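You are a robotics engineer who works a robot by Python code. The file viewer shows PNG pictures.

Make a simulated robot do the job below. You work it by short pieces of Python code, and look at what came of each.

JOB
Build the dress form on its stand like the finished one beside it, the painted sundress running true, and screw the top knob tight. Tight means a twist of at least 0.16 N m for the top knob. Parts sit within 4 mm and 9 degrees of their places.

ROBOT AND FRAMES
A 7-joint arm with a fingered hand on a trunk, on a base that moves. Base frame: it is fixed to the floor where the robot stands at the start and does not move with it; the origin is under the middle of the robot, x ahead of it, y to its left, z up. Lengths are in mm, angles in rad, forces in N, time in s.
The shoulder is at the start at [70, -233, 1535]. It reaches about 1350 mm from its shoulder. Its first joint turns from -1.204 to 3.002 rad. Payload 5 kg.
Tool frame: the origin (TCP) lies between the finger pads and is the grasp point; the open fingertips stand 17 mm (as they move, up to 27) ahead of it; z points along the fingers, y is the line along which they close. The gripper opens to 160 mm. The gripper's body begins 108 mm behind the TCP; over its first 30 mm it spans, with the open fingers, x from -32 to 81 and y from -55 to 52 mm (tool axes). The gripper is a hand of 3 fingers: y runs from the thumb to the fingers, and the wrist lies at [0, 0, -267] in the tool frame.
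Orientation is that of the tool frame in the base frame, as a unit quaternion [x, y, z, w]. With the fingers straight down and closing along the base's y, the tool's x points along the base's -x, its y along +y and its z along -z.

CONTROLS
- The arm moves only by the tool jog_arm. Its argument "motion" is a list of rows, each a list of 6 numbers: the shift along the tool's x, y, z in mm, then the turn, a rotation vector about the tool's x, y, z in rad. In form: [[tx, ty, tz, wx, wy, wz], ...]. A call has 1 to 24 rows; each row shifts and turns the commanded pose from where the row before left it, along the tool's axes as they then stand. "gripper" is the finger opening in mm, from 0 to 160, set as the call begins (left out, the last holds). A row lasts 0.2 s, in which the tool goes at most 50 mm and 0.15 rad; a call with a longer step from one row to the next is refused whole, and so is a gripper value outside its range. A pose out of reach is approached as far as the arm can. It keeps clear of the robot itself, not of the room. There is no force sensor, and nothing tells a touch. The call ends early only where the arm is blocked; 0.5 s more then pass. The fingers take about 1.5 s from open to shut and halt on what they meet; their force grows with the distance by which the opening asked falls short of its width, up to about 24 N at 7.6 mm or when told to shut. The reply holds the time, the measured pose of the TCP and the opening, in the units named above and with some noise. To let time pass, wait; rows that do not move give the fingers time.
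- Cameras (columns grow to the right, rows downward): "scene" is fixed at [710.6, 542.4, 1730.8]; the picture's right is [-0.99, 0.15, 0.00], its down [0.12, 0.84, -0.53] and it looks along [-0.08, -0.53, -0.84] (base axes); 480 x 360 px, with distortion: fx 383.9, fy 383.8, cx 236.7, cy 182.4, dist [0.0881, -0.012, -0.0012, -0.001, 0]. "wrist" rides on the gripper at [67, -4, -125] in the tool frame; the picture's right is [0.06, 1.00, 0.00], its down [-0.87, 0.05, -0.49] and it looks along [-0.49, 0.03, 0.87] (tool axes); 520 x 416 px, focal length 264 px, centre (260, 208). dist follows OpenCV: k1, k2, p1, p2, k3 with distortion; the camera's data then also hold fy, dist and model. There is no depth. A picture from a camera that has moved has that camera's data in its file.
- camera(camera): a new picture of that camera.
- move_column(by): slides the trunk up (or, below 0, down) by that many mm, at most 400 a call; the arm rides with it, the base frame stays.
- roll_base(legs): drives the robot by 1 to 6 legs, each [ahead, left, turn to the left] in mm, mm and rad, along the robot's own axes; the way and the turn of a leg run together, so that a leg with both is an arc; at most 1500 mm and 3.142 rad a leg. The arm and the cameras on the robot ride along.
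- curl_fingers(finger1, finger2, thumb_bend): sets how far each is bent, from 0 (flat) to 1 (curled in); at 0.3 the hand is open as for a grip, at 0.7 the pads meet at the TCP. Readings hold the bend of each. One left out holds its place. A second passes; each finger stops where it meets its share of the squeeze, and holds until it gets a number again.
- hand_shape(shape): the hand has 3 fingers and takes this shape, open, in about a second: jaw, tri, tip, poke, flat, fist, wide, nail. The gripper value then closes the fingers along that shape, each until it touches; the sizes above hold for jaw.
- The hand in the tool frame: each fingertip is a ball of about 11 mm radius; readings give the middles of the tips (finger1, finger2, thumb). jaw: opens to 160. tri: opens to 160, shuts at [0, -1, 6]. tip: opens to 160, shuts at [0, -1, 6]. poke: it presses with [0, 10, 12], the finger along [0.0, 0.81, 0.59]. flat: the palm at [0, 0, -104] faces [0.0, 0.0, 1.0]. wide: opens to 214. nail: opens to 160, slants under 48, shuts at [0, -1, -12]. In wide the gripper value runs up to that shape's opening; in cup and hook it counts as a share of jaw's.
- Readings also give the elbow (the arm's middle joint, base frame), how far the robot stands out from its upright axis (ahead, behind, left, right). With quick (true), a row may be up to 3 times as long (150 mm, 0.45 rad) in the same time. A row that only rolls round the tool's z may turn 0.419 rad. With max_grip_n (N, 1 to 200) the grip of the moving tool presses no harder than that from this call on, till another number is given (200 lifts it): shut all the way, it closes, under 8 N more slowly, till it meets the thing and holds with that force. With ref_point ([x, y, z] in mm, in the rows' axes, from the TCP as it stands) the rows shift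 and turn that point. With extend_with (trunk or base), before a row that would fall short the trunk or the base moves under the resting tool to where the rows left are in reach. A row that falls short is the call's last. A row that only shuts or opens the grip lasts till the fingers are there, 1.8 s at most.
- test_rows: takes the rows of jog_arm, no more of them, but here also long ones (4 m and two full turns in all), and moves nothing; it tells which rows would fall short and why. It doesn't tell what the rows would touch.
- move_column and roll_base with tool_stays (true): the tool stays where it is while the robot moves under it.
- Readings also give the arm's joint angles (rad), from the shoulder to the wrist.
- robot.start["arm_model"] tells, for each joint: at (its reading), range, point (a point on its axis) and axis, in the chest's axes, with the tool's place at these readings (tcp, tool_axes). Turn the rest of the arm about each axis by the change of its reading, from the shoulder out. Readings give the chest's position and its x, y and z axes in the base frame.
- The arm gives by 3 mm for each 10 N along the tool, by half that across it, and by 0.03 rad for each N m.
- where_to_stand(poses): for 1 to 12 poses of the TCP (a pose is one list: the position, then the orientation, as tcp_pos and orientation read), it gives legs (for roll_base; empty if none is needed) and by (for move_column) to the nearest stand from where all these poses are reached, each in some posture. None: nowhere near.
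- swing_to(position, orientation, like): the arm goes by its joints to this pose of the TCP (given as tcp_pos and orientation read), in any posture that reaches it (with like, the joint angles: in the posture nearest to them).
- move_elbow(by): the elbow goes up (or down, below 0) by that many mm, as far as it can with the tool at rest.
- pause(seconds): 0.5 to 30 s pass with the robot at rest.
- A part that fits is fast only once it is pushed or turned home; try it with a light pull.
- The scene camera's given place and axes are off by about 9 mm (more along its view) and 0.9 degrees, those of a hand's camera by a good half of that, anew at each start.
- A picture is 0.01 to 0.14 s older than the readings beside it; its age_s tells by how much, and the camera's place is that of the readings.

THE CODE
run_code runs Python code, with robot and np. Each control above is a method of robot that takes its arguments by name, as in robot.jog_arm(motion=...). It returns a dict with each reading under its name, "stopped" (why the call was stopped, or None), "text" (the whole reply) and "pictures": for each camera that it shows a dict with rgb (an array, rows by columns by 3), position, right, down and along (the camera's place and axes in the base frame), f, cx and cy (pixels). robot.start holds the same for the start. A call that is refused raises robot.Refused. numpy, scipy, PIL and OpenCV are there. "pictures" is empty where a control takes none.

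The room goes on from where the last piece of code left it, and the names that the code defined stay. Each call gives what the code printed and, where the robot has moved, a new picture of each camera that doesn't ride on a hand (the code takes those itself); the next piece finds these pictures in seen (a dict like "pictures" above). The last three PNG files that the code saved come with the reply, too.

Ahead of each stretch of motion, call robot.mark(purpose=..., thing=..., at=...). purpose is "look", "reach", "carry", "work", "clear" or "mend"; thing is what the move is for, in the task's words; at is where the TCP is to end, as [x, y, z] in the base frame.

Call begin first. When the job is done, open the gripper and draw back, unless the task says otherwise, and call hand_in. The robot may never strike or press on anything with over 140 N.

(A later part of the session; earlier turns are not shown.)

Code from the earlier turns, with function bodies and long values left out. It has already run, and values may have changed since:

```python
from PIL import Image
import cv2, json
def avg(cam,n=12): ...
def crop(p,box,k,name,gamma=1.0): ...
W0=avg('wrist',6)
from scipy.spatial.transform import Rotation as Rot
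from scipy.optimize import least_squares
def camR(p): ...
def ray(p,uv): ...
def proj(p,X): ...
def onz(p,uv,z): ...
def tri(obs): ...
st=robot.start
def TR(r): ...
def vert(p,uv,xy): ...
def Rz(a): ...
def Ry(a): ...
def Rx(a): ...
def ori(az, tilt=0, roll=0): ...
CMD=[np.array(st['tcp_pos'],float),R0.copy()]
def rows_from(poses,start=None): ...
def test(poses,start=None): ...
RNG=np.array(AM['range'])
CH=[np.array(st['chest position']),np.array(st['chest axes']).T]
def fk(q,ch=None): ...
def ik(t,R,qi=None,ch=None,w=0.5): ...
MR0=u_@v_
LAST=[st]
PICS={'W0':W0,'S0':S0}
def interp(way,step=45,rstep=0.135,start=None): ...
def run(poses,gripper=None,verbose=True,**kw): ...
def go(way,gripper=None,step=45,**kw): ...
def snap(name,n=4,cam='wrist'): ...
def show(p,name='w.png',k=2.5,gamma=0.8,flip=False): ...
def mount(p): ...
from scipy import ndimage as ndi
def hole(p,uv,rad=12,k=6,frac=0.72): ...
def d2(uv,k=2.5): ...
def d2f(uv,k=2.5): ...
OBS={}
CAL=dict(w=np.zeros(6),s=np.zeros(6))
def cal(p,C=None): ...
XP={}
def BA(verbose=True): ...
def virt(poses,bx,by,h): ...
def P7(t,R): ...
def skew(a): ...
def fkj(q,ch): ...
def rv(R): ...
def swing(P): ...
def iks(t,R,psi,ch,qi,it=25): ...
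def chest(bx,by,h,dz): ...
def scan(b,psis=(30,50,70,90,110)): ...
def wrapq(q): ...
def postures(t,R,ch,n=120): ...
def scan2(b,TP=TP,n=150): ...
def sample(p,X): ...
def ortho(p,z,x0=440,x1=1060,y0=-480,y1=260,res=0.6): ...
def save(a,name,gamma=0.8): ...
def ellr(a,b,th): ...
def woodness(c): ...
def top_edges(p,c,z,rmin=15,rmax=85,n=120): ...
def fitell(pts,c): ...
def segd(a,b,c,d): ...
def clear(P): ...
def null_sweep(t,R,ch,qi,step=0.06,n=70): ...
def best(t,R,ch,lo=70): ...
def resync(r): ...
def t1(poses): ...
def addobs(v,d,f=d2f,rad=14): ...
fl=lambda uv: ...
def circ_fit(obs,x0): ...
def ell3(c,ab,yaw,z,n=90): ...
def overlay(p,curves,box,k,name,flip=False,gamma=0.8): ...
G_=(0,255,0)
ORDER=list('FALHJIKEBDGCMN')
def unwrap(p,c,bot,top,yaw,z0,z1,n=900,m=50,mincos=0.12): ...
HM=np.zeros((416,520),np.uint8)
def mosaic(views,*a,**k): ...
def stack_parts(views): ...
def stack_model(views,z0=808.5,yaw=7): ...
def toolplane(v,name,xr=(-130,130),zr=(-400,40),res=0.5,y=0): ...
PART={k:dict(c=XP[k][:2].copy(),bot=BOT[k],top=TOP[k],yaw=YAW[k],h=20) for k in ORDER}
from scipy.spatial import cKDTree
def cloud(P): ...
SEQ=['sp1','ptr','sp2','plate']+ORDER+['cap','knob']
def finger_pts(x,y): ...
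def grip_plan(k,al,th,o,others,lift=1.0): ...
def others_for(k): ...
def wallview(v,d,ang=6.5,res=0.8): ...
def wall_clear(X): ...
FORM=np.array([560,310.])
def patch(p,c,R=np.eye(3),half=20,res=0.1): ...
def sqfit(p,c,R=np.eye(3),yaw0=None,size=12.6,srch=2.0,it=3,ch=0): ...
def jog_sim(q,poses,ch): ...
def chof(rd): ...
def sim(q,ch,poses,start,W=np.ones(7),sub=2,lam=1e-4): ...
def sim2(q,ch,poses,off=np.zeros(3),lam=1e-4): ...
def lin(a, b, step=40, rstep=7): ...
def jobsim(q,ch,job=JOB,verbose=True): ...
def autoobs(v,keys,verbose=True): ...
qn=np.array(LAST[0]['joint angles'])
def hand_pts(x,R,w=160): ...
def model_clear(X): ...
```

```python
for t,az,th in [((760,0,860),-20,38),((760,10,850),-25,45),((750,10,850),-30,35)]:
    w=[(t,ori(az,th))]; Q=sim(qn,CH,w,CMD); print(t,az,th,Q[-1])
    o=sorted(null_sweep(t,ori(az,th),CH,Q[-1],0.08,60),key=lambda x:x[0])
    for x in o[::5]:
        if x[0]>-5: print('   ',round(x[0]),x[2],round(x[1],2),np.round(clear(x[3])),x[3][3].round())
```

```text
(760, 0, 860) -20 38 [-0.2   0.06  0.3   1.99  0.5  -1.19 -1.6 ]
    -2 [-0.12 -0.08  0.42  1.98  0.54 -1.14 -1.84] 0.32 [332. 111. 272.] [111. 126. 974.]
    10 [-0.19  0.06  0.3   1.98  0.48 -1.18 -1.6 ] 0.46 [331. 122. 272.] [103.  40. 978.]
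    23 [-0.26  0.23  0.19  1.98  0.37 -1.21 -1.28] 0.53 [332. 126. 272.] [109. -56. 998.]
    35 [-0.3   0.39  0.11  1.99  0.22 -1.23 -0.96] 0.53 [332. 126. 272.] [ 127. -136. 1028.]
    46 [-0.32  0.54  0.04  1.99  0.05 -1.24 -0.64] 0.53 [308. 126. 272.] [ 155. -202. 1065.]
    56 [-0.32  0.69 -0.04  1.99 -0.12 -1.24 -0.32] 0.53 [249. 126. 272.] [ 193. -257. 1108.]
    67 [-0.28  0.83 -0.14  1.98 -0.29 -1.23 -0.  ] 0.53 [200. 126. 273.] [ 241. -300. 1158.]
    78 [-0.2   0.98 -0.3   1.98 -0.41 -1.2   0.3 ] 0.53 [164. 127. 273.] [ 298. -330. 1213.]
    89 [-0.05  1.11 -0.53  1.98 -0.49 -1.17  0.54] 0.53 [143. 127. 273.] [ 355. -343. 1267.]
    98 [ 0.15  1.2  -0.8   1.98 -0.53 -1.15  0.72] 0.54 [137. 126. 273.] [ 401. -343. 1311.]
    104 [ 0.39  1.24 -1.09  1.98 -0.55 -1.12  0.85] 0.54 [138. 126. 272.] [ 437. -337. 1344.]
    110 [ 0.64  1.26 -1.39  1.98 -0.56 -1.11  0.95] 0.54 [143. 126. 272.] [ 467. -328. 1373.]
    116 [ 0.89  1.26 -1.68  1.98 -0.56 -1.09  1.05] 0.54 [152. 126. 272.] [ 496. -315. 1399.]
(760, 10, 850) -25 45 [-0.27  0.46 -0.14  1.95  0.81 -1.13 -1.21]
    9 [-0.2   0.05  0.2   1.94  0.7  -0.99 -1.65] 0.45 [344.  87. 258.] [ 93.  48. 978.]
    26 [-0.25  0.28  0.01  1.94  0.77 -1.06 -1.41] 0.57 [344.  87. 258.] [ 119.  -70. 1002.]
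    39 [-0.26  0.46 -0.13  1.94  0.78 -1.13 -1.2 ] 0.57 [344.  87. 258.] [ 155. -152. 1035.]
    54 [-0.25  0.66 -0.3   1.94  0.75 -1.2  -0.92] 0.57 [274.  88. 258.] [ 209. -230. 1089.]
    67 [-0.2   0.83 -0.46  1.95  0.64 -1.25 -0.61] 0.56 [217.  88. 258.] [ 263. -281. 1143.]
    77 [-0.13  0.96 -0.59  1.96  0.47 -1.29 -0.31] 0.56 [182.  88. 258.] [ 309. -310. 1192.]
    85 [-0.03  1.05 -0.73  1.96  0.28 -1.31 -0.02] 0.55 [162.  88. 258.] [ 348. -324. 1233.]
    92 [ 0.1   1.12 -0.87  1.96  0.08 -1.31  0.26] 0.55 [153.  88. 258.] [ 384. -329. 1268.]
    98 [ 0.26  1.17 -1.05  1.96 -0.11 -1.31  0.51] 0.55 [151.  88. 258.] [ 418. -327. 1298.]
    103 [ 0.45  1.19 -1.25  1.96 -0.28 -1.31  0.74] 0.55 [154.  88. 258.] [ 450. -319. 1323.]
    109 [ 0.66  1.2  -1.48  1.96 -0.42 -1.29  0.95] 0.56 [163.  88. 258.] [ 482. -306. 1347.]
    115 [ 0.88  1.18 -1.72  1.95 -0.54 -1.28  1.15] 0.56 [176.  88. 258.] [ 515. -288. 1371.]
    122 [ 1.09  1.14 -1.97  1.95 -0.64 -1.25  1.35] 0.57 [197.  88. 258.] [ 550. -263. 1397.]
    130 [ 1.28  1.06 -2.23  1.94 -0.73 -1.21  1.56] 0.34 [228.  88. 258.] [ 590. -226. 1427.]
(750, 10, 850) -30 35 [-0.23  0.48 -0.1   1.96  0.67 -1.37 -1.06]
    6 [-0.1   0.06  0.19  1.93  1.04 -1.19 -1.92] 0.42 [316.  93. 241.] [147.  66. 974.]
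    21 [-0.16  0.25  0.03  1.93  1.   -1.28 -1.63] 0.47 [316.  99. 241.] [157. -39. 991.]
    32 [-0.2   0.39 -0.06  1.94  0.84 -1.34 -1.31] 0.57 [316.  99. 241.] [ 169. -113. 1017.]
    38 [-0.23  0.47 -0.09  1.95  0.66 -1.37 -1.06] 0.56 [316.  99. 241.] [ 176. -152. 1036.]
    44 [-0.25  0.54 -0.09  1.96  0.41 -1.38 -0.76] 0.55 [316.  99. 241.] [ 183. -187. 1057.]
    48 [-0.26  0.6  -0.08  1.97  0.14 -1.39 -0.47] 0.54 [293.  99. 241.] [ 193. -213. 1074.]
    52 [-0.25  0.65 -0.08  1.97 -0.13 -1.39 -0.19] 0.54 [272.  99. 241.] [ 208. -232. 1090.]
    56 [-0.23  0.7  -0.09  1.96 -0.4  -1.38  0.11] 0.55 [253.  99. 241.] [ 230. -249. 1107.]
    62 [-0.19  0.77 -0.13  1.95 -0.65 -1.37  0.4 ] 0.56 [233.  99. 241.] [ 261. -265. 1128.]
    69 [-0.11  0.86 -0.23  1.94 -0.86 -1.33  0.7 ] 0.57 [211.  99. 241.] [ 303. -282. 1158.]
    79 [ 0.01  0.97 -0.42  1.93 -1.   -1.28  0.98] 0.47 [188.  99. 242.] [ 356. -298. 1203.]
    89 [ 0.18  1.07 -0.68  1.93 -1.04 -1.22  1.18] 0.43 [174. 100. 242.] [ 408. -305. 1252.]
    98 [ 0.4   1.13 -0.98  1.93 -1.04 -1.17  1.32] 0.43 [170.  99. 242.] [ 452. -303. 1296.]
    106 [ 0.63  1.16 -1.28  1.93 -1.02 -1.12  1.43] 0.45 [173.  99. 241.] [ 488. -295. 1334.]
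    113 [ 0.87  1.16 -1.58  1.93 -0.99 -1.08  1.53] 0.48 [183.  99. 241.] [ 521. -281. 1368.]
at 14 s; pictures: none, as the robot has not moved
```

```python
robot.mark(purpose='reach',thing='spacer',at=[760,0,865])
r=go([((760,0,865),ori(-20,38))],gripper=44)
p=snap('P7'); show(p,'a.png',flip=True)
r=robot.move_elbow(by=400); LAST[0]=r; print(r['text'])
p=snap('P8'); show(p,'b.png',flip=True); snap('S8',6,'scene');
```

```text
t 16.0 tcp [758.9  -0.3 866. ] err [-1.1 -0.3  1. ] rot [0.12 0.19 0.3 ] w 76.2 q [-0.199, 0.061, 0.302, 2.005, 0.492, -1.19, -1.606] elbow [99.8, 40.0, 979.5] None
time_s: 21.0
tcp_pos: [760.8, 0.7, 866.0]
orientation: [0.162, 0.931, -0.058, 0.321]
width: 42.8
shape: jaw
bend: [0.59, 0.59, 0.59]
fingertips: [[15.7, 31.5, 5.7], [-14.7, 31.7, 5.6], [0.0, -33.2, 4.2]]
joint angles: [0.035, 1.166, -0.649, 2.007, -0.532, -1.18, 0.651]
elbow: [381.8, -343.1, 1298.5]
out of reach, approached as far as the arm can: row 1
trunk travel left (down, up): [-926.0, 14.0]
robot x, y, heading: [1.5, 300.0, 0.39]
stands out: [645.0, 280.0, 280.0, 846.0]
chest position: [8.3, 293.8, 1533.9]
chest axes: [[0.9258, 0.3779, -0.0023], [-0.3779, 0.9258, 0.0057], [0.0043, -0.0044, 1.0]]
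at 21 s; pictures: scene, a.png, b.png
```

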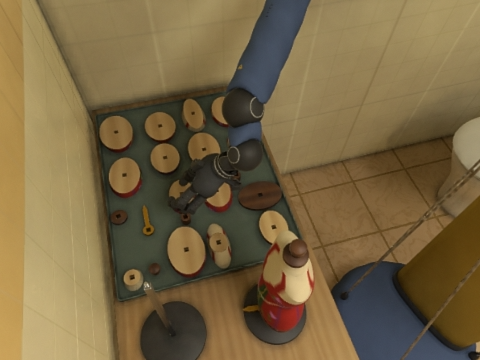

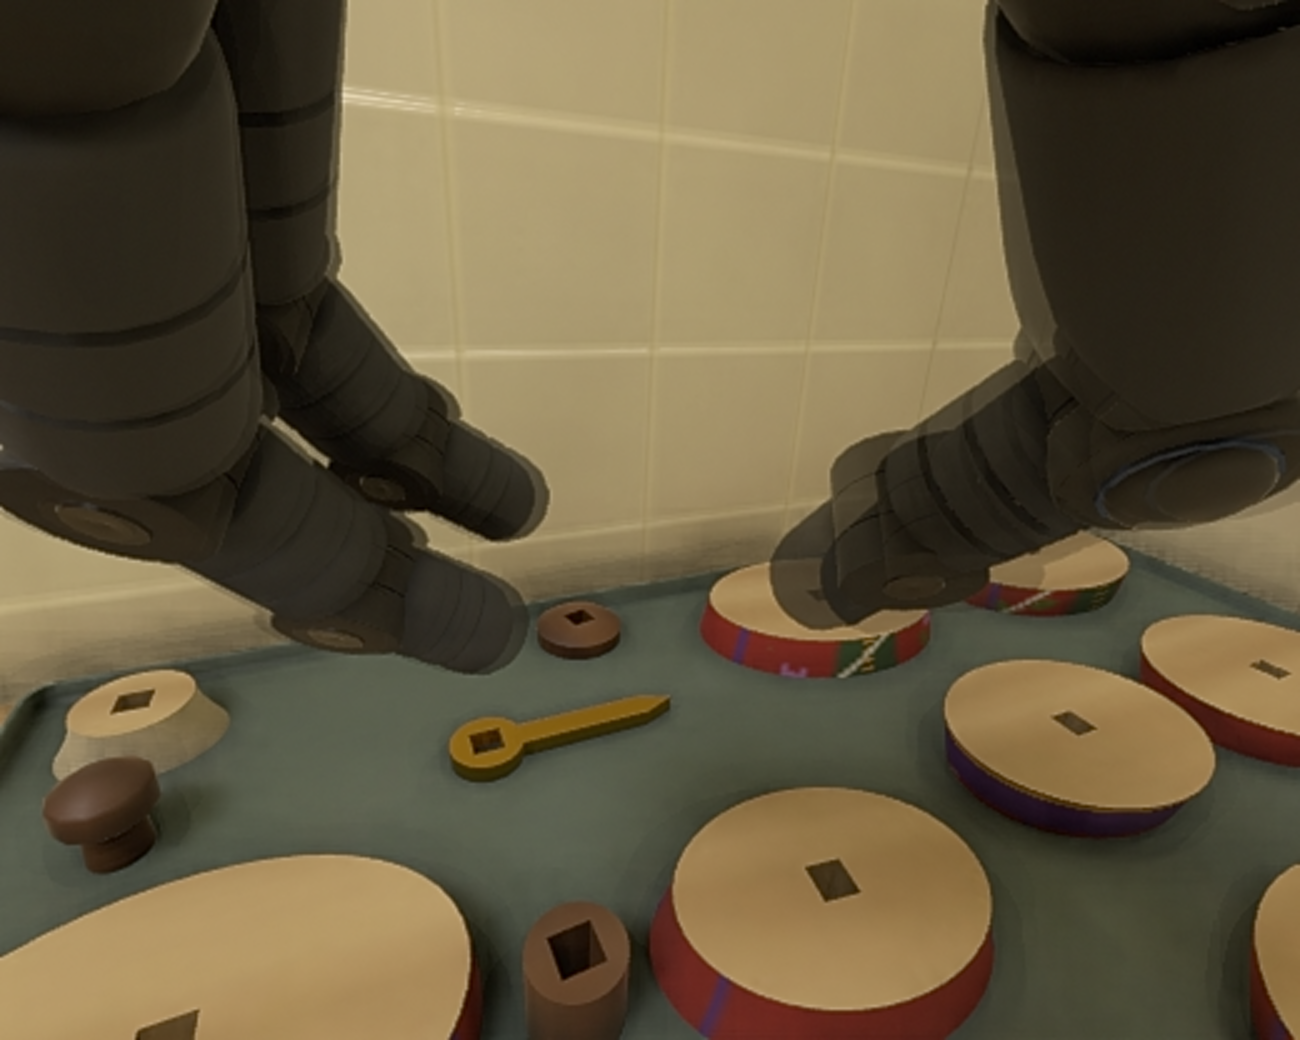

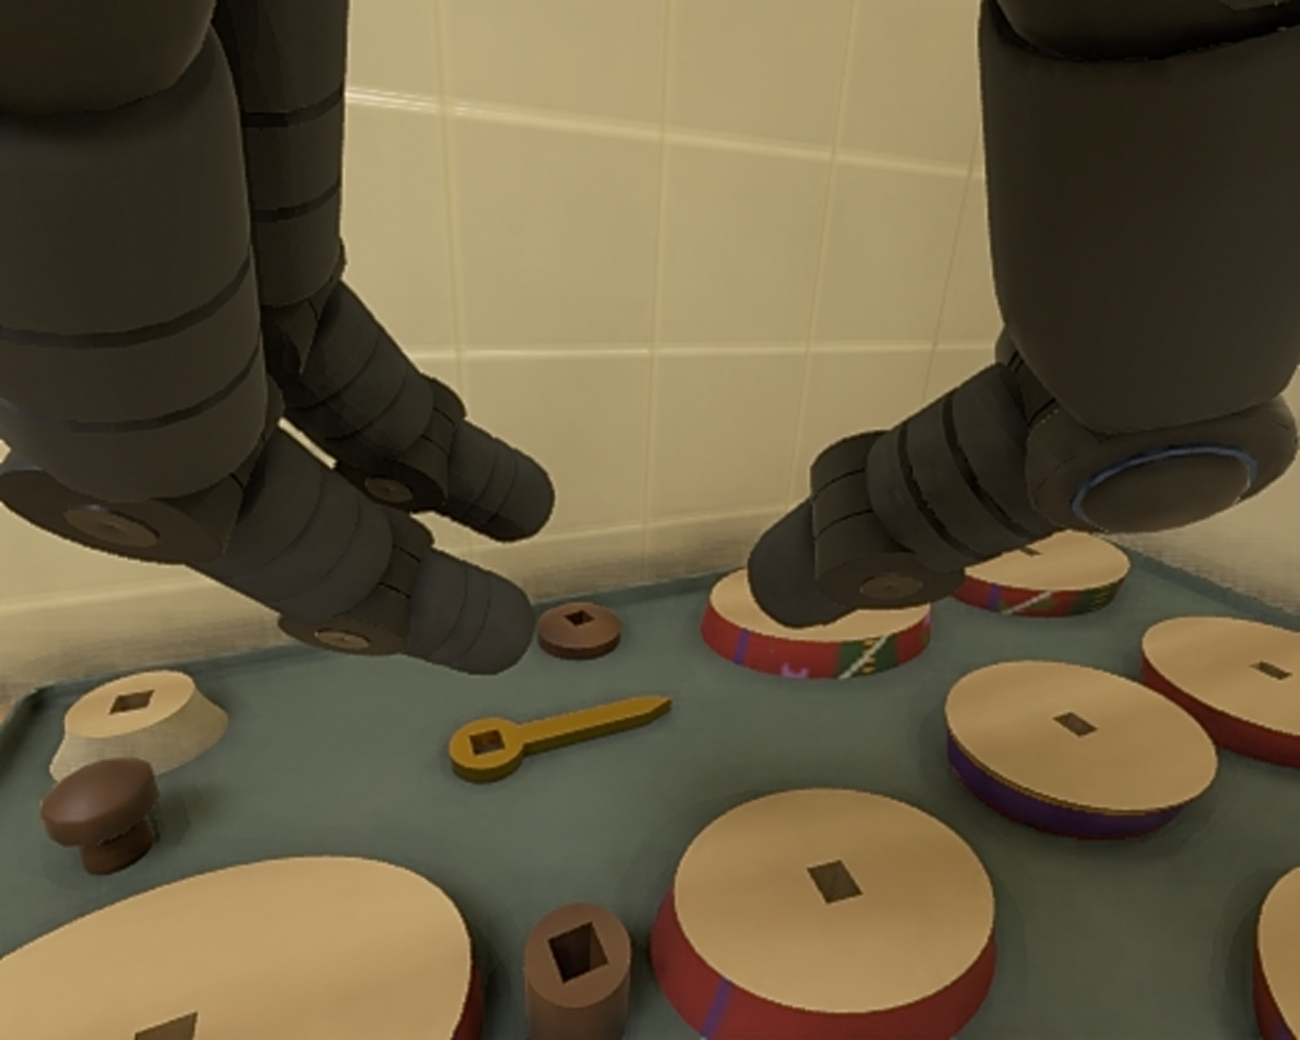

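```python
CH=chof(LAST[0])
def toolcam(C=None):
    C=C or CAL; d=C['w']; R=MR0@Rot.from_rotvec(d[3:]/1000).as_matrix()
    return dict(position=MT+MR0@d[:3],right=R[:,0],down=R[:,1],along=R[:,2],f=W0['f'],cx=260.,cy=208.)
ms=np.array([mount(PICS[k])[0] for k in PICS if k[0]=='P']); mr=np.array([mount(PICS[k])[1] for k in PICS if k[0]=='P']); print(ms.mean(0),ms.std(0),mr.mean(0),mr.std(0))
MT=np.array([66.7,-4,-124.7]); tc=toolcam(); print(tc)
def onx(uv,x): d=ray(tc,uv)[0]; return tc['position']+d*(x-tc['position'][0])/d[0]
print('w43 f1 dist',onx(d2f((340,638)),27),'mid',onx(d2f((110,524)),28),'f2 dist',onx(d2f((387,489)),-3),'th dist',onx(d2f((890,586)),13),'mid',onx(d2f((1165,492)),17))
print('w160 f1 dist',onx(d2f((110,608)),27),'mid',onx(d2f((15,497)),28),'f2',onx(d2f((203,462)),-3),'th dist',onx(d2f((1157,598)),13),'mid',onx(d2f((1240,470)),17))
def ballcurve(c,r,cam):
    v=np.array(c)-cam['position']; D=np.linalg.norm(v); v/=D; a=np.cross(v,[0,1,0]); a/=np.linalg.norm(a); b=np.cross(v,a); th=np.linspace(0,2*np.pi,50)
    return cam['position']+v*(D-r*r/D)+r*np.sqrt(1-r*r/D/D)*(np.outer(np.cos(th),a)+np.outer(np.sin(th),b))
q=dict(tc,rgb=PICS['P8']['rgb']); overlay(q,[(ballcurve(c,11,tc),G_) for c in LAST[0]['fingertips']],(100,150,420,290),4,'a.png',True,0.55)
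q=dict(tc,rgb=PICS['P2']['rgb']); overlay(q,[(ballcurve(c,11,tc),G_) for c in st['fingertips']],(0,150,520,290),3,'b.png',True,0.55);
```

```text
[  66.65   -4.27 -124.1 ] [0.96 0.91 0.49] [-0.02 -0.02 -0.02] [0.12 0.1  0.09]
{'position': array([  61.63,   -3.07, -121.52]), 'right': array([0.07, 1.  , 0.  ]), 'down': array([-0.87,  0.06, -0.5 ]), 'along': array([-0.5 ,  0.03,  0.87]), 'f': 264.5, 'cx': 260.0, 'cy': 208.0}
w43 f1 dist [ 27.    51.6  -13.75] mid [ 28.    62.37 -53.76] f2 dist [ -3.    51.51 -13.82] th dist [ 13.   -41.16 -18.37] mid [ 17.   -60.02 -56.85]
w160 f1 dist [ 27.    86.38 -21.29] mid [ 28.   69.4 -59. ] f2 [ -3.    84.32 -19.62] th dist [ 13.   -84.35 -20.2 ] mid [ 17.   -64.67 -61.87]
at 21 s; pictures: a.png, b.png
```

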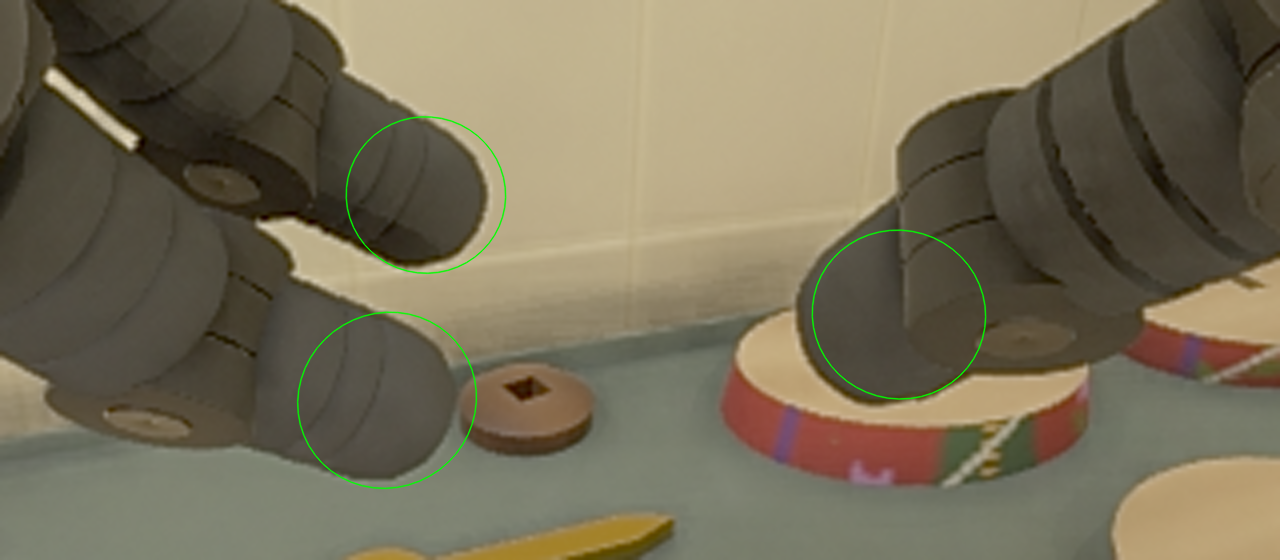

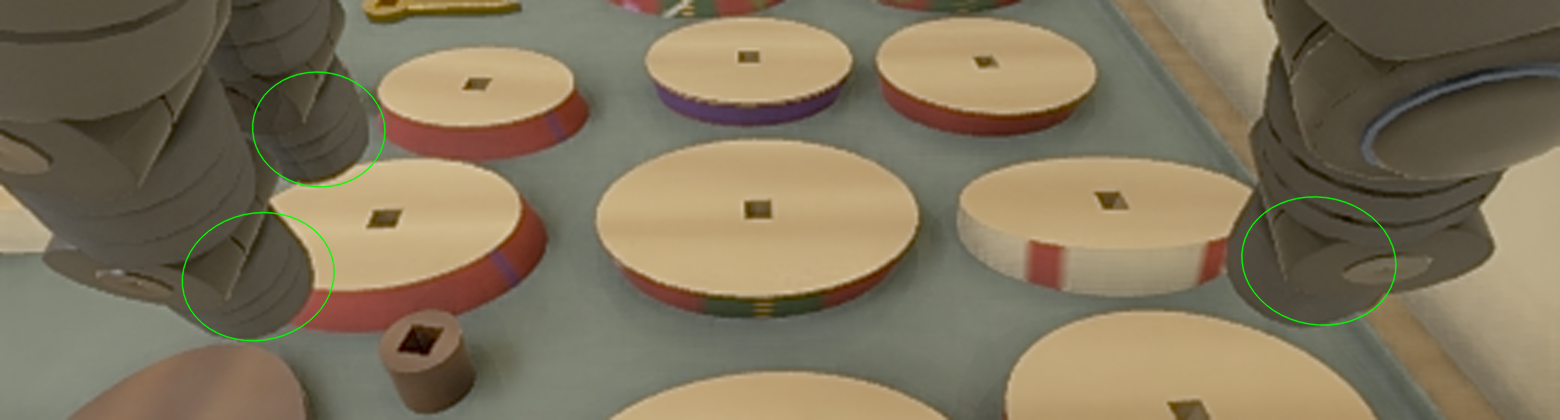

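```python
TIPOBS=[]
for c,d in zip(LAST[0]['fingertips'],[(-4.5,-0.5),(-4.2,-0.3),(-3.8,0.3)]): TIPOBS.append((np.array(c),proj(tc,c)[0]-np.array(d)))
for c,d in zip(st['fingertips'],[(-5.5,0),(-4.8,0),(-4.2,0)]): TIPOBS.append((np.array(c),proj(tc,c)[0]-np.array(d)))
FLAT=list(ORDER)
def BA(verbose=True,sv=(.6,.6,.4,1.2,1.2,1.2)):
    names=sorted({k for v,k in OBS if sum(1 for a,b in OBS if b==k)>1})
    X0=np.array([tri([(cal(v),uv) for (v,k),uv in OBS.items() if k==n])[0] for n in names])
    views=sorted({v for v,k in OBS}); wv=[v for v in views if 'dist' not in PICS[v]]
    idx={v:[names.index(k) for a,k in OBS if a==v and k in names] for v in views}; uvs={v:np.array([OBS[(v,names[i])] for i in idx[v]]) for v in views}
    fi=[names.index(k) for k in FLAT if k in names]; TX=np.array([a for a,b in TIPOBS]); TU=np.array([b for a,b in TIPOBS])
    def f(x):
        C=dict(w=x[:6],s=x[6:12]); X=x[12:12+3*len(names)].reshape(-1,3); dv=x[12+3*len(names):].reshape(-1,6); r=[]
        for v in views:
            if not idx[v]: continue
            Cv=C if v not in wv else dict(w=C['w']+dv[wv.index(v)],s=C['s'])
            r.append(((proj(cal(v,Cv),X[idx[v]])-uvs[v])/0.25).ravel())
        return np.r_[np.concatenate(r),x[:3]/4,x[3:6]/7,x[6:9]/8,x[9:12]/14,(dv/sv).ravel(),(X[fi,2]-X[fi,2].mean())/0.2,((proj(toolcam(C),TX)-TU)/[1.5,3]).ravel()]
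    s=least_squares(f,np.r_[CAL['w'],CAL['s'],X0.ravel(),np.zeros(6*len(wv))],loss='soft_l1',f_scale=2)
    CAL['w'],CAL['s']=s.x[:6],s.x[6:12]; cov=np.linalg.inv(s.jac.T@s.jac); sd=np.sqrt(np.diag(cov))
    for i,n in enumerate(names):
        XP[n]=s.x[12+3*i:15+3*i]
        if n in PART and n!='ptr': PART[n]['c']=XP[n][:2].copy()
        if verbose: print(n,XP[n],sd[12+3*i:15+3*i])
    print(CAL,sd[:12],'rms',np.sqrt(np.mean(s.fun**2)))
    DV.update(zip(wv,s.x[12+3*len(names):].reshape(-1,6)))
    if verbose: print(DV)
    return s
DV={}
HM0=HM.copy(); HM[:]=0
for v in('P7','P8'): autoobs(v,['I','E','B','N','ptr','sp2','cap'])
s=BA()
def finger_pts(x,y):
    sg=np.sign(y); off=np.interp(abs(y),[11,31.5,60,90],[22,18,8,-5.5]) if y>0 else np.interp(abs(y),[12,33,62,92],[16,12,4,-6])
    dz=np.sqrt(27**2-off**2); return np.array([[x,y+sg*off*f,6-dz*f] for f in(0,.15,.3,.5,.75,1)])
ZM=XP['F'][2]-20
ot=cKDTree(np.vstack([cloud(PART[j]) for j in SEQ if j!='sp2']))
for al in (70,78,85,92,100):
    g=grip_plan('sp2',al,26,0,ot); print(al,'w %.0f'%g['w'],'ang',g['ang'].round(),'clear',g['cl'].round(),'dy',g['dy'],g['t'])
```

```text
P7 I [ 1.13 -1.09] yaw 0.1 size 12.55 e 0.09 
P7 E [ 1.83 -2.42] yaw 7.1 size 12.47 e 0.14 
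P7 B [ 1.86 -3.98] yaw 10.0 size 12.25 e 0.35 
P7 N [ 0.9  -0.48] yaw 6.6 size 12.46 e 0.28 
P7 ptr [ 1.47 -0.57] yaw 7.2 size 12.31 e 0.21 
P7 sp2 [ 1.08 -0.66] yaw 9.3 size 12.53 e 0.07 
P7 cap [ 1.73 -1.06] yaw 20.8 size 12.20 e 0.22 
P8 I [-0.24 -0.68] yaw 0.2 size 12.47 e 0.10 
P8 E [ 0.14 -1.43] yaw 7.2 size 12.34 e 0.17 
P8 B [-0.06 -2.24] yaw 8.1 size 11.93 e 0.30 
P8 N [-0.86 -0.75] yaw 6.8 size 12.43 e 0.30 
P8 ptr [-0.14 -0.54] yaw 7.8 size 12.38 e 0.16 
P8 sp2 [-0.19 -0.51] yaw 9.6 size 12.50 e 0.07 
P8 cap [-0.44 -0.81] yaw 20.9 size 12.08 e 0.25 
A [ 956.22 -337.17  743.45] [0.9  0.7  0.73]
B [ 813.18 -344.95  743.46] [0.65 0.56 0.73]
C [ 699.04 -386.44  743.44] [0.65 0.59 0.73]
D [ 586.44 -385.11  743.47] [0.71 0.66 0.73]
E [ 805.17 -210.56  743.46] [0.6  0.47 0.72]
F [ 679.41 -225.63  743.44] [0.56 0.44 0.72]
G [ 553.54 -240.99  743.47] [0.62 0.53 0.73]
H [ 930.79 -162.07  743.51] [0.72 0.54 0.72]
I [764.74 -68.54 743.49] [0.58 0.42 0.71]
J [659.86 -65.08 743.46] [0.56 0.42 0.72]
K [514.32  80.55 743.45] [0.63 0.64 0.73]
L [766.32 110.89 743.49] [0.78 0.53 0.73]
M [676.11 103.88 743.47] [0.67 0.5  0.71]
N [911.31 165.65 743.46] [0.98 0.64 0.72]
cap [949.49 -25.54 735.49] [0.8  0.54 0.77]
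plate [530.75 -36.38 733.1 ] [0.59 0.51 0.91]
ptr [867.42  29.47 731.55] [0.78 0.49 0.78]
rodbase [816.49 321.8  739.92] [1.03 0.84 0.88]
rodsh [ 814.79  320.39 1098.23] [1.45 1.03 1.27]
sp1 [ 593.5  -109.67  749.3 ] [0.58 0.43 0.83]
sp2 [759.71  13.07 749.44] [0.62 0.43 0.74]
{'w': array([-1.37,  2.72,  5.54, -4.77, -0.73, -5.12]), 's': array([-0.57,  0.22, -0.92,  7.77, 20.98,  1.66])} [0.37 0.62 0.53 1.2  1.11 1.06 3.13 2.24 1.94 1.93 2.6  1.58] rms 0.44531488913826817
{'P1': array([-0.51, -0.46,  0.17,  0.41, -1.23,  0.94]), 'P2': array([ 0.5 ,  0.22, -0.29, -0.38,  0.82, -0.51]), 'P3': array([ 0.4 , -0.33, -0.24,  0.58,  0.6 , -0.81]), 'P4': array([-0.66,  0.42, -0.29, -1.01, -1.06, -0.43]), 'P5': array([-0.16,  0.67, -0.  , -0.87, -0.77,  0.06]), 'P6': array([ 0.59, -0.23,  0.23,  0.46,  0.98, -0.35]), 'P7': array([ 0.09, -0.5 ,  0.  ,  0.6 ,  0.36,  0.47]), 'P8': array([ 0.26,  0.14,  0.54, -0.48,  0.59,  0.13]), 'W0': array([ 0.33, -0.14, -0.17,  0.65,  0.22,  0.41])}
70 w 24 ang [33. 33.  2.] clear [18.  4. 11.] dy -0.5 [760.45  10.   747.41]
78 w 24 ang [34. 32.  2.] clear [15.  7. 15.] dy -0.5 [760.87  10.14 747.41]
85 w 24 ang [34. 33.  2.] clear [12. 10. 18.] dy -0.5 [761.22  10.3  747.41]
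92 w 24 ang [33. 33.  2.] clear [ 9. 13. 16.] dy -0.5 [761.55  10.51 747.41]
100 w 24 ang [34. 34.  2.] clear [ 6. 17. 13.] dy -0.5 [761.89  10.79 747.41]
at 21 s; pictures: none, as the robot has not moved
```

```python
def check(poses,label=''):
    qn=np.array(LAST[0]['joint angles']); ch=chof(LAST[0]); off=fkj(qn,ch)[0]-CMD[0]
    Q,E=sim2(qn,ch,poses,off); m=np.minimum(Q-RNG[:,0],RNG[:,1]-Q).min(0)
    mc=min(model_clear(hand_pts(t,R,110)) for t,R in poses)
    print(label,'n',len(poses),'err %.1f'%E[:,0].max(),'arm clear',E[:,1:4].min(0).round(),'hand-model %.0f'%mc,'swing %d..%d'%(E[:,4].min(),E[:,4].max()),'marg',m,'qend',Q[-1])
    sub=poses if len(poses)<=24 else [poses[int(round(i))] for i in np.linspace(0,len(poses)-1,24)]
    s=test(sub)['text'].split('\n')[0]; print('   ',s[:260]); return s.startswith('every')
g=grip_plan('sp2',86,26,0,ot)
ps=lin((CMD[0],-20,38),(g['t']+[0,0,45],86,26))
if check(ps):
    robot.mark(purpose='reach',thing='spacer',at=list(map(float,g['t'])))
    r=run(ps); p=snap('P9'); show(p,'a.png',flip=True)
    autoobs('P9',['sp2','L','M','ptr','N'])
```

```text
n 16 err 0.0 arm clear [ 99. 142. 290.] hand-model 197 swing 98..112 marg [1.2  1.21 1.64 0.51 0.68 0.93 1.97] qend [ 0.36  1.24 -0.92  1.56 -0.79  0.08 -1.03]
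    every row is in reach
t 24.7 tcp [761.2  10.8 792.2] err [-0.07  0.47 -0.21] rot [-0.17 -0.07 -0.01] w 42.5 q [0.344, 1.239, -0.901, 1.566, -0.791, 0.073, -1.035] elbow [438.0, -336.3, 1343.7] None
P9 sp2 [ 1.3  -1.18] yaw 10.2 size 12.35 e 0.09 
P9 L [ 1.23 -1.93] yaw 10.7 size 12.08 e 0.25 
P9 M [ 0.09 -2.1 ] yaw 37.9 size 13.71 e 1.35 BAD
P9 ptr [ 0.99 -0.91] yaw 6.8 size 12.31 e 0.11 
P9 N [-0.93  0.15] yaw -34.1 size 13.30 e 1.14 BAD
at 25 s; pictures: scene, a.png
```

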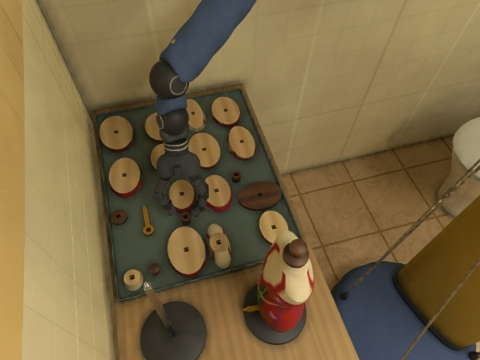

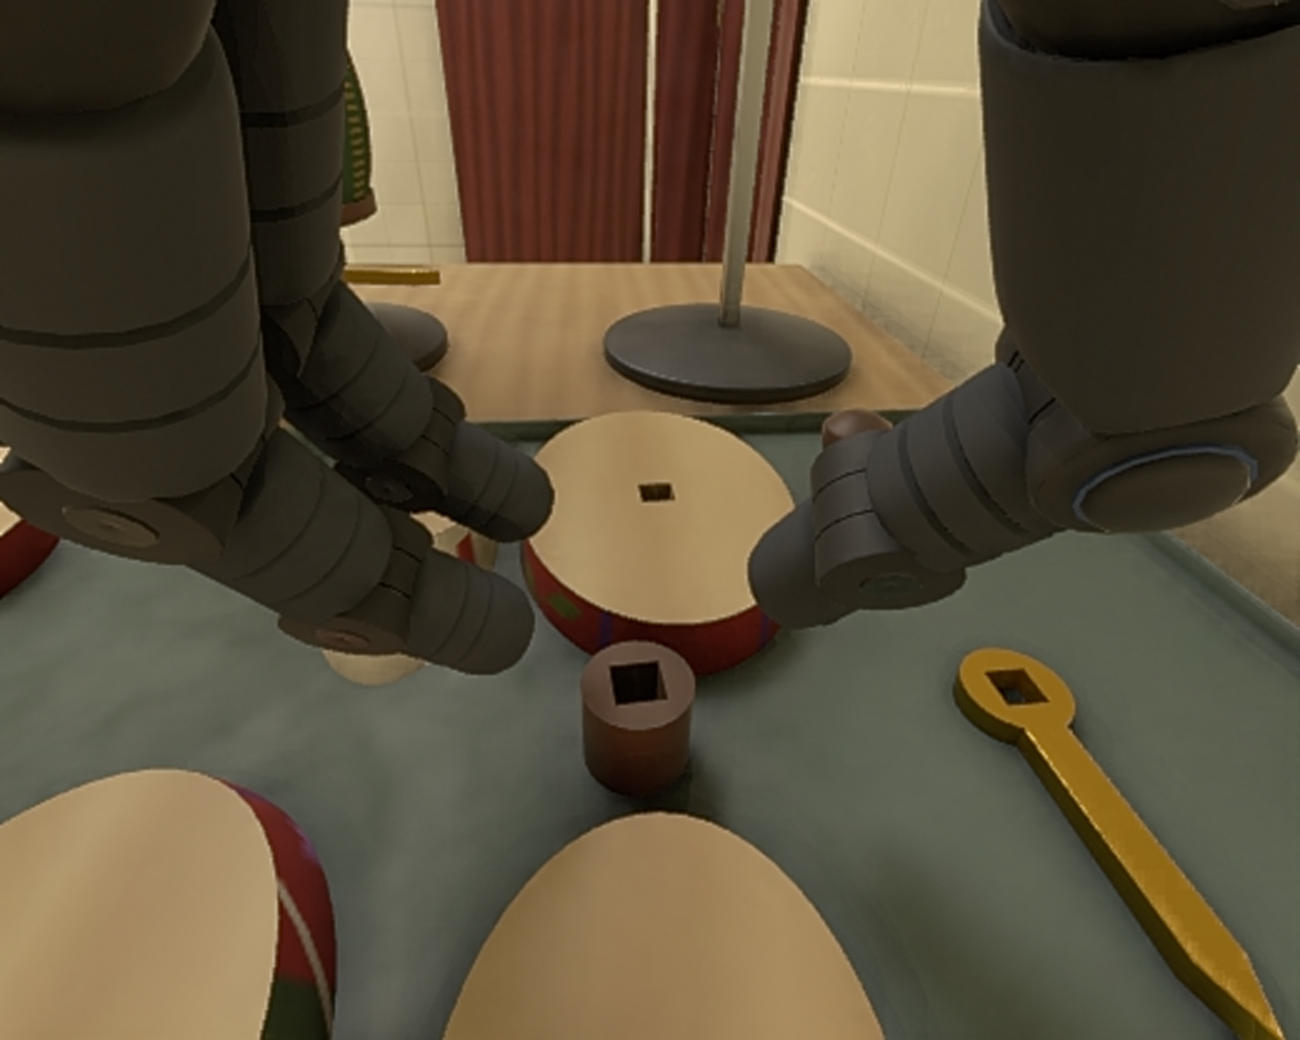

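```python
OBS[('P9','rodbase')]=d2f((729.5,323))
s=BA(False); print(XP['sp2'],XP['F'],XP['rodbase'],XP['rodsh'],DV['P9']); ZM=XP['F'][2]-20
def cmdcam(p):
    # camera as placed by the commanded pose
    t,R=p['cmd']; tc=toolcam(); q=dict(p); q['position']=t+R@tc['position']; q['right'],q['down'],q['along']=(R@camR(tc)).T; return q
def readpose(p):
    R=camR(p); u_,s_,v_=np.linalg.svd(R); R=u_@v_@MR0.T; return p['position']-R@MT,R
for k in PICS:
    if k[0]=='P' and k not in('P3','P6'):
        t,R=readpose(PICS[k]); d=DV.get(k,np.zeros(6)); Rc=camR(PICS[k])
        print(k,'cam-cmd',t-PICS[k]['cmd'][0],'read-cmd',TR(PICS[k]['read'])[0]-PICS[k]['cmd'][0],'BA',Rc@d[:3],'rot',np.degrees(rv(R@PICS[k]['cmd'][1].T)))
c,y,sz,e=sqfit(cmdcam(PICS['P9']),XP['sp2'],yaw0=10); print(c,y,sz,e)
```

```text
{'w': array([-1.25,  2.95,  5.91, -4.72, -0.93, -4.47]), 's': array([-2.09,  0.21, -1.7 ,  7.47, 21.88,  2.18])} [0.32 0.59 0.45 1.07 1.06 0.97 3.02 2.2  1.84 1.88 2.54 1.54] rms 0.4571655784400264
[760.37  13.17 749.15] [ 679.83 -225.57  743.19] [817.66 322.23 739.78] [ 815.92  320.6  1098.48] [ 0.4   0.46  0.    0.01  0.74 -0.01]
P1 cam-cmd [0.33 1.79 1.84] read-cmd [-0.6  0.3  1.4] BA [-0.21 -0.6  -0.48] rot [-0.16  0.03 -0.06]
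P2 cam-cmd [ 0.54 -0.69  1.06] read-cmd [-1.2 -0.9  1.6] BA [-0.18  0.49  0.27] rot [ 0.19 -0.06 -0.1 ]
P4 cam-cmd [-0.29 -0.62 -1.56] read-cmd [-0.4  0.2 -0.2] BA [ 0.3  -0.73  0.38] rot [ 0.15 -0.09 -0.17]
P5 cam-cmd [ 0.39  0.91 -1.06] read-cmd [-0.2  1.4  0.3] BA [ 0.44 -0.18  0.44] rot [ 0.22 -0.01 -0.2 ]
P7 cam-cmd [-0.14 -0.53  0.88] read-cmd [-1.1 -0.3  1. ] BA [-0.11  0.23 -0.57] rot [-0.12 -0.    0.22]
P8 cam-cmd [-0.26 -0.23 -0.  ] read-cmd [0.8 0.7 1. ] BA [ 0.66  0.19 -0.2 ] rot [-0.17 -0.03  0.15]
P9 cam-cmd [-0.11 -0.25 -1.52] read-cmd [-0.07  0.47 -0.21] BA [-0.41  0.27  0.37] rot [ 0.11 -0.05  0.16]
[761.02  14.08 749.15] 9.987227164862022 12.52145390655853 0.09905127766040439
at 25 s; pictures: none, as the robot has not moved
```

```python
PART['sp2']['c']=c[:2].copy()
g=grip_plan('sp2',86,26,0,ot,lift=1.2); print(g)
robot.mark(purpose='reach',thing='spacer',at=list(map(float,g['t'])))
r=go([(g['t']+[0,0,12],g['R'],25),(g['t'],g['R'],8)])
def grip(w,f=None,verbose=True):
    kw={} if f is None else dict(max_grip_n=f)
    r=robot.jog_arm(motion=[[0]*6],gripper=float(w),**kw); LAST[0]=r
    if verbose: print('grip t',r['time_s'],'w',r['width'],'tips',r['fingertips'],'bend',r['bend'],'err',TR(r)[0]-CMD[0],r['stopped'])
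    return r
pa=snap('P10a',2)
r=grip(0,10); p=snap('P10'); print(r['text'])
Image.fromarray(np.vstack([crop(x['rgb'][::-1,::-1],(160,160,360,300),5,None,0.6) for x in(pa,p)])).save('a.png')
```

```text
{'t': array([762.59,  11.33, 747.35]), 'R': array([[-0.06, -1.  ,  0.03],
       [-0.9 ,  0.07,  0.44],
       [-0.44,  0.  , -0.9 ]]), 'w': np.float64(23.5), 'ang': array([33.45, 32.83,  3.18]), 'cl': array([11.53,  9.15, 18.25]), 'dy': np.float64(0.0), 'yc': np.float64(-1.75)}
t 26.0 tcp [762.5  11.7 748.6] err [-0.09  0.37  1.25] rot [-0.14  0.27 -0.02] w 43.2 q [0.342, 1.178, -0.92, 1.478, -0.777, 0.075, -1.086] elbow [439.3, -319.3, 1314.6] None
grip t 27.7 w 22.7 tips [[15.1, 28.6, 6.1], [-14.8, 15.6, 5.1], [0.7, -16.5, 3.1]] bend [0.61, 0.68, 0.66] err [-0.39  1.27  0.85] None
time_s: 27.7
tcp_pos: [762.2, 12.6, 748.2]
orientation: [-0.663, 0.714, 0.155, 0.161]
width: 22.7
shape: jaw
bend: [0.61, 0.68, 0.66]
fingertips: [[15.1, 28.6, 6.1], [-14.8, 15.6, 5.1], [0.7, -16.5, 3.1]]
joint angles: [0.344, 1.178, -0.922, 1.477, -0.782, 0.077, -1.084]
elbow: [443.5, -320.7, 1312.5]
joints allow a turn about the tool's z of: [4.538, -2.094]
trunk travel left (down, up): [-926.0, 14.0]
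robot x, y, heading: [1.5, 300.0, 0.39]
stands out: [660.0, 280.0, 280.0, 834.0]
chest position: [8.0, 292.3, 1535.0]
chest axes: [[0.9257, 0.3782, -0.0021], [-0.3781, 0.9257, 0.0057], [0.0041, -0.0045, 1.0]]
at 28 s; pictures: scene, a.png
```

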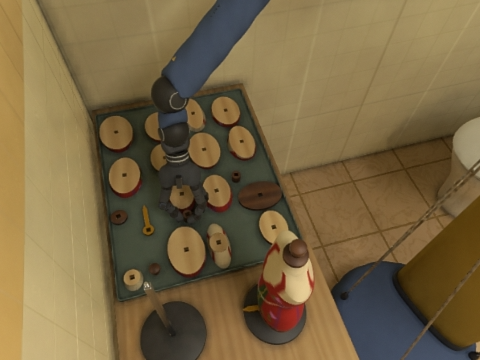

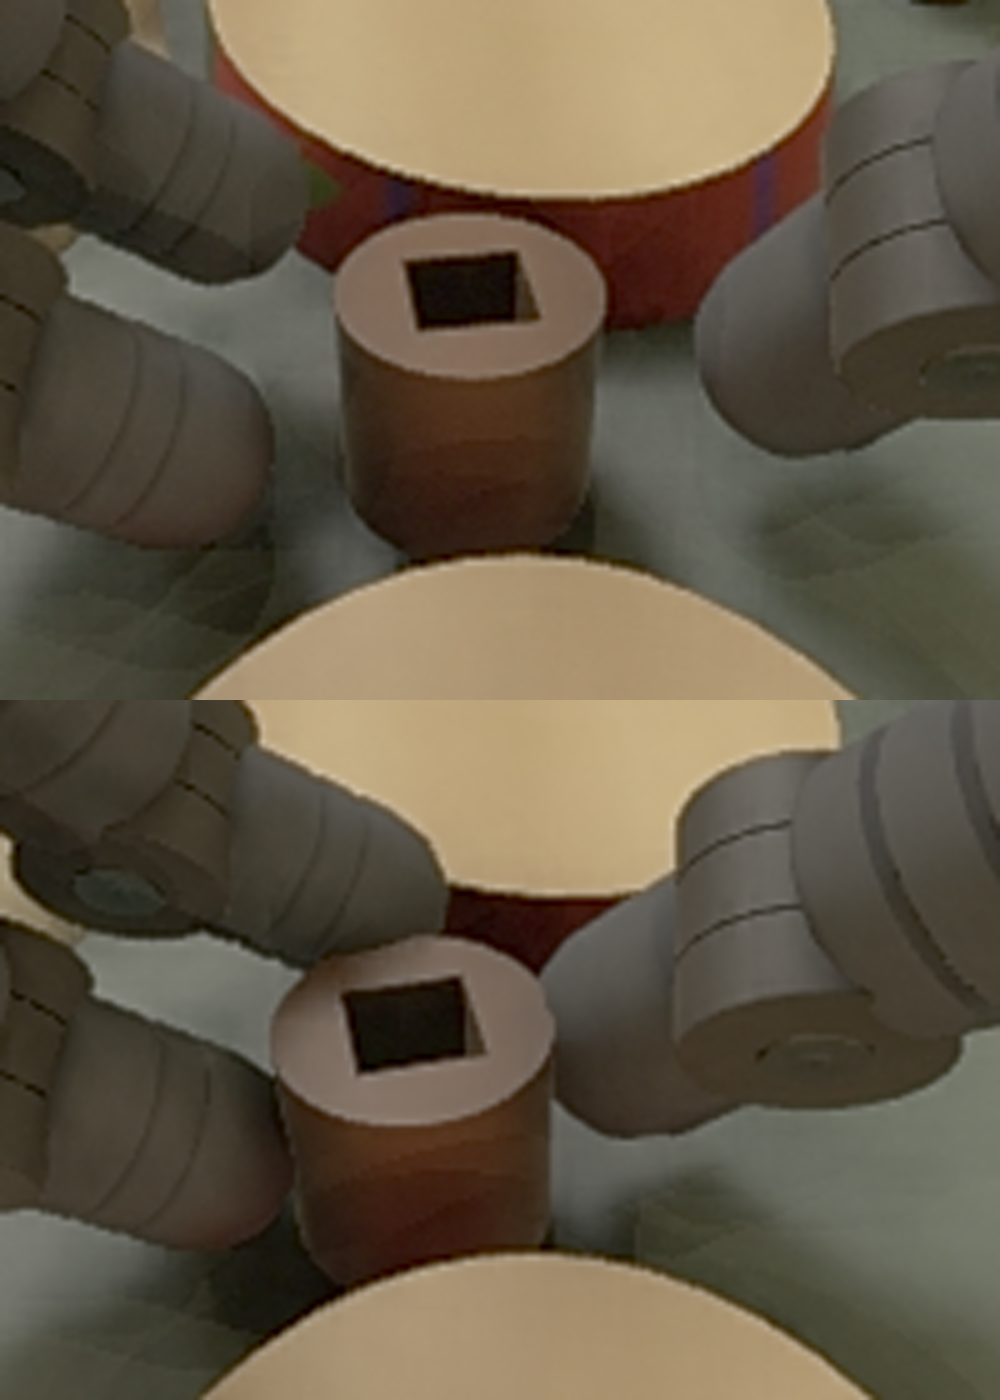

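```python
HS=12.5
def model_edges(P,T,cam,parts=('hole','top','bot','sil')):
    # returns part-frame points and tangents; origin at top of the hole, z up, x along the short axis
    t,R=T; c=R.T@(cam['position']-t); pts=[];tan=[];lab=[]
    if 'hole' in parts:
        for k in range(4):
            n=Rz(90*k)[:,0]; u=Rz(90*k)[:,1]
            for s in np.linspace(-.38,.38,9): pts.append(n*HS/2+u*s*HS); tan.append(u); lab.append('hole')
    th=np.linspace(0,2*np.pi,72 if P['top'][0]<30 else 144,endpoint=False)
    def ring(ab,z): return np.c_[ab[1]*np.cos(th),ab[0]*np.sin(th),0*th+z],np.c_[-ab[1]*np.sin(th),ab[0]*np.cos(th),0*th]
    A,TA_=ring(P['top'],0); B,TB=ring(P['bot'],-P['h'])
    N=np.cross(TB,A-B); N/=np.linalg.norm(N,axis=1,keepdims=True); V=c-B; cs=(N*V).sum(1)/np.linalg.norm(V,axis=1)
    if 'top' in parts: pts+=list(A); tan+=list(TA_); lab+=['top']*len(A)
    if 'bot' in parts: pts+=list(B[cs>0.15]); tan+=list(TB[cs>0.15]); lab+=['bot']*int((cs>0.15).sum())
    if 'sil' in parts and P['top'][0]<30:
        for i in np.where(np.sign(cs)!=np.sign(np.roll(cs,1)))[0]:
            for s in np.linspace(.15,.9,10): pts.append(A[i]*(1-s)+B[i]*s); tan.append(B[i]-A[i]); lab.append('sil')
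    tan=np.array(tan); return np.array(pts),tan/np.linalg.norm(tan,axis=1,keepdims=True),np.array(lab)
def hand_spheres(tips):
    S=[]
    for i,(x,y,z) in enumerate(tips):
        F=finger_pts(x,y); F[:,2]+=z-6
        for j,f in enumerate(F): S.append((*f,(11.5 if i<2 else 13)+(4 if j==5 else 0)))
        m=np.array([x,np.sign(y)*np.interp(abs(y),[11,31,90],[56,61,68]),-56])
        for s in(.33,.66,1): S.append((*(F[-1]*(1-s)+m*s),16 if i<2 else 19))
        b=np.array([x,np.sign(y)*42,-105])
        for s in(.33,.66,1): S.append((*(m*(1-s)+b*s),15 if i<2 else 19))
    return np.array(S)
def hidden(X,cam,S):
    o=cam['position']; D=X-o; L=np.linalg.norm(D,axis=1); D=D/L[:,None]; C=S[:,:3]-o; s=D@C.T
    d2_=(C*C).sum(1)[None]-s*s; return ((d2_<S[:,3]**2)&(s<L[:,None]+4)).any(1)
def posefit(p,P,T0,parts=('hole','top','bot','sil'),prior=(30,30,30,20,20,30),srch=(7,4,2.5,1.5,1.5),hide=None,name=None,box=None,k=5,verbose=True,edgefn=None):
    # all in the tool frame
    cam=dict(toolcam(),rgb=p['rgb']); S=hand_spheres(p['read']['fingertips']); img=np.sqrt(np.clip(p['rgb'],0,255)*255); x=np.zeros(6)
    def TT(x): return T0[0]+T0[1]@x[:3],T0[1]@Rot.from_rotvec(np.radians(x[3:])).as_matrix()
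    for sr in srch:
        t,R=TT(x); M,Tn,lab=(edgefn or model_edges)(P,(t,R),cam,parts); X=M@R.T+t; uv=proj(cam,X); d=proj(cam,X+Tn@R.T*.2)-uv; d/=np.linalg.norm(d,axis=1,keepdims=True); n=np.c_[-d[:,1],d[:,0]]
        ok=~hidden(X,cam,S)&(uv>6).all(1)&(uv<[513,409]).all(1)
        if hide is not None: ok&=~hide(uv,lab)
        rr=np.arange(-sr-1,sr+1.01,.2); Q=uv[:,None]+rr[None,:,None]*n[:,None]
        C=np.mean([np.stack([ndi.map_coordinates(img[...,i],[Q[...,1]+o*d[:,1:],Q[...,0]+o*d[:,:1]],order=1) for i in range(3)],-1) for o in(-.7,0,.7)],0)
        g=np.linalg.norm(ndi.gaussian_filter1d(C,3,axis=1,order=1),axis=-1)*5; g[:,:5]=0; g[:,-5:]=0
        j=(g*np.exp(-.5*(rr/(1.3*sr))**2)).argmax(1); gm=g[np.arange(len(j)),j]; w=np.clip(g-.7*gm[:,None],0,None)*(np.abs(rr[None]-rr[j][:,None])<1.1)
        off=(w*rr).sum(1)/(w.sum(1)+1e-9); ok&=gm>4; E=uv+off[:,None]*n
        def f(x):
            t,R=TT(x); return np.r_[((proj(cam,M[ok]@R.T+t)-E[ok])*n[ok]).sum(1)/0.4,x/prior]
        s=least_squares(f,x,loss='cauchy',f_scale=max(1,sr/2)); x=s.x
    t,R=TT(x); sd=np.sqrt(np.diag(np.linalg.inv(s.jac.T@s.jac))); res=s.fun[:-6]*.4
    if verbose: print('fit dx',x,'sd',sd,'n',ok.sum(),'medres',{l:round(float(np.median(np.abs(res[lab[ok]==l]))),2) for l in set(lab[ok])})
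    if name:
        uv=proj(cam,M@R.T+t); fu=np.array([519,415])-uv
        if box is None: box=(max(0,int(fu[:,0].min())-30),max(0,int(fu[:,1].min())-20),min(520,int(fu[:,0].max())+30),min(416,int(fu[:,1].max())+20)); k=min(8,1100//(box[2]-box[0]),900//(box[3]-box[1]))
        im=crop(p['rgb'][::-1,::-1],box,k,None,0.6).copy()
        for u,o in zip(fu,ok): cv2.circle(im,tuple(np.round(((u-box[:2]+.5)*k-.5)*16).astype(int)),24,(0,255,0) if o else (0,90,255),-1,cv2.LINE_AA,4)
        Image.fromarray(im).save(name)
    return t,R
def totool(c,yaw,pose=None):
    t,R=pose or CMD; return R.T@(np.array(c)-t),R.T@Rz(yaw)
def toworld(T,pose=None):
    t,R=pose or CMD; c=t+R@T[0]; Q=R@T[1]; return c,np.degrees(np.arctan2(Q[1,0],Q[0,0])),np.degrees(Q[:2,2])
Ta=posefit(PICS['P10a'],PART['sp2'],totool(c,10)); print(toworld(Ta))
Tb=posefit(PICS['P10'],PART['sp2'],totool(c+[-6,-4,0],14),name='a.png'); print(toworld(Tb),Tb[0])
```

```text
fit dx [-0.26 -0.83 -1.43  0.82 -0.35  0.34] sd [0.05 0.2  0.17 0.19 0.21 1.2 ] n 156 medres {np.str_('hole'): 0.33, np.str_('sil'): 0.39, np.str_('top'): 0.09, np.str_('bot'): 0.25}
(array([760.91,  13.21, 747.73]), np.float64(10.336029422203168), array([-0.2 , -0.87]))
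fit dx [-0.77 -3.73 -0.66  2.62 -3.21 -1.56] sd [0.06 0.24 0.22 0.23 0.23 0.99] n 124 medres {np.str_('hole'): 0.19, np.str_('sil'): 0.38, np.str_('top'): 0.19, np.str_('bot'): 0.1}
(array([755.18,   6.27, 748.49]), np.float64(12.364350923387535), array([-2.52, -3.28])) [ 4.5   7.04 -3.46]
at 28 s; pictures: a.png
```

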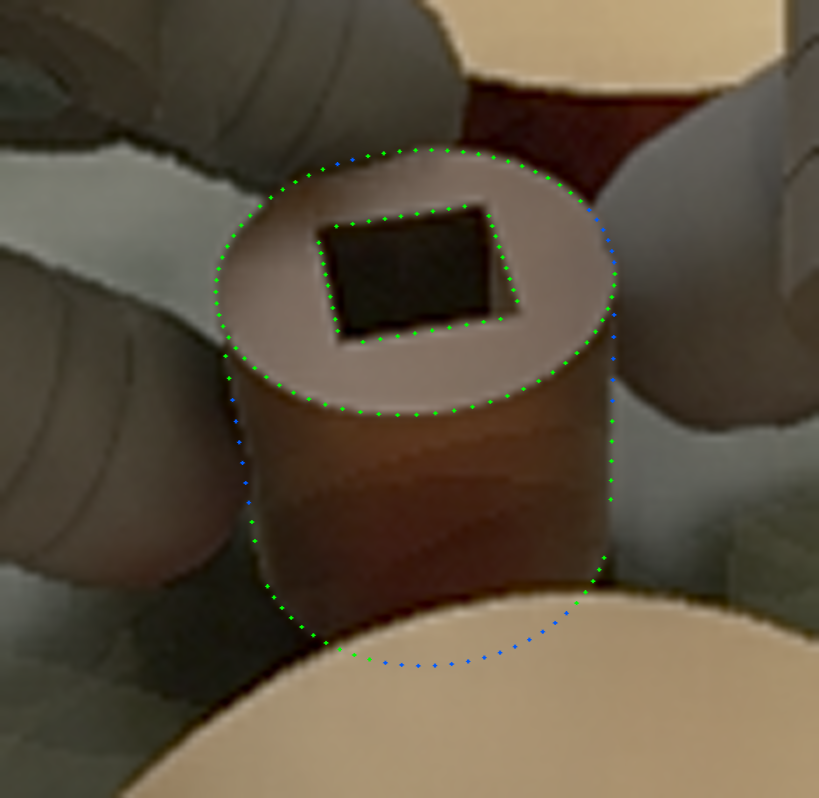

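```python
robot.mark(purpose='mend',thing='spacer',at=list(map(float,CMD[0])))
r=grip(20,200); p=snap('P11')
Tb=posefit(p,PART['sp2'],totool(c+[-2,-2,-1],12),name='a.png'); print(toworld(Tb),Tb[0])
```

```text
grip t 28.4 w 20.6 tips [[15.1, 28.6, 6.1], [-14.8, 15.6, 5.1], [0.7, -16.5, 3.1]] bend [0.61, 0.68, 0.67] err [-0.39  1.17  1.25] None
fit dx [ -1.51 -10.75   9.56  11.06   7.79  27.76] sd [0.13 0.48 0.42 0.47 0.51 2.19] n 104 medres {np.str_('hole'): 0.54, np.str_('sil'): 0.8, np.str_('top'): 0.78, np.str_('bot'): 0.84}
(array([759.78,   1.25, 757.72]), np.float64(40.415641336576634), array([11.62, -6.42])) [  4.67   2.09 -13.81]
at 28 s; pictures: scene, a.png
```

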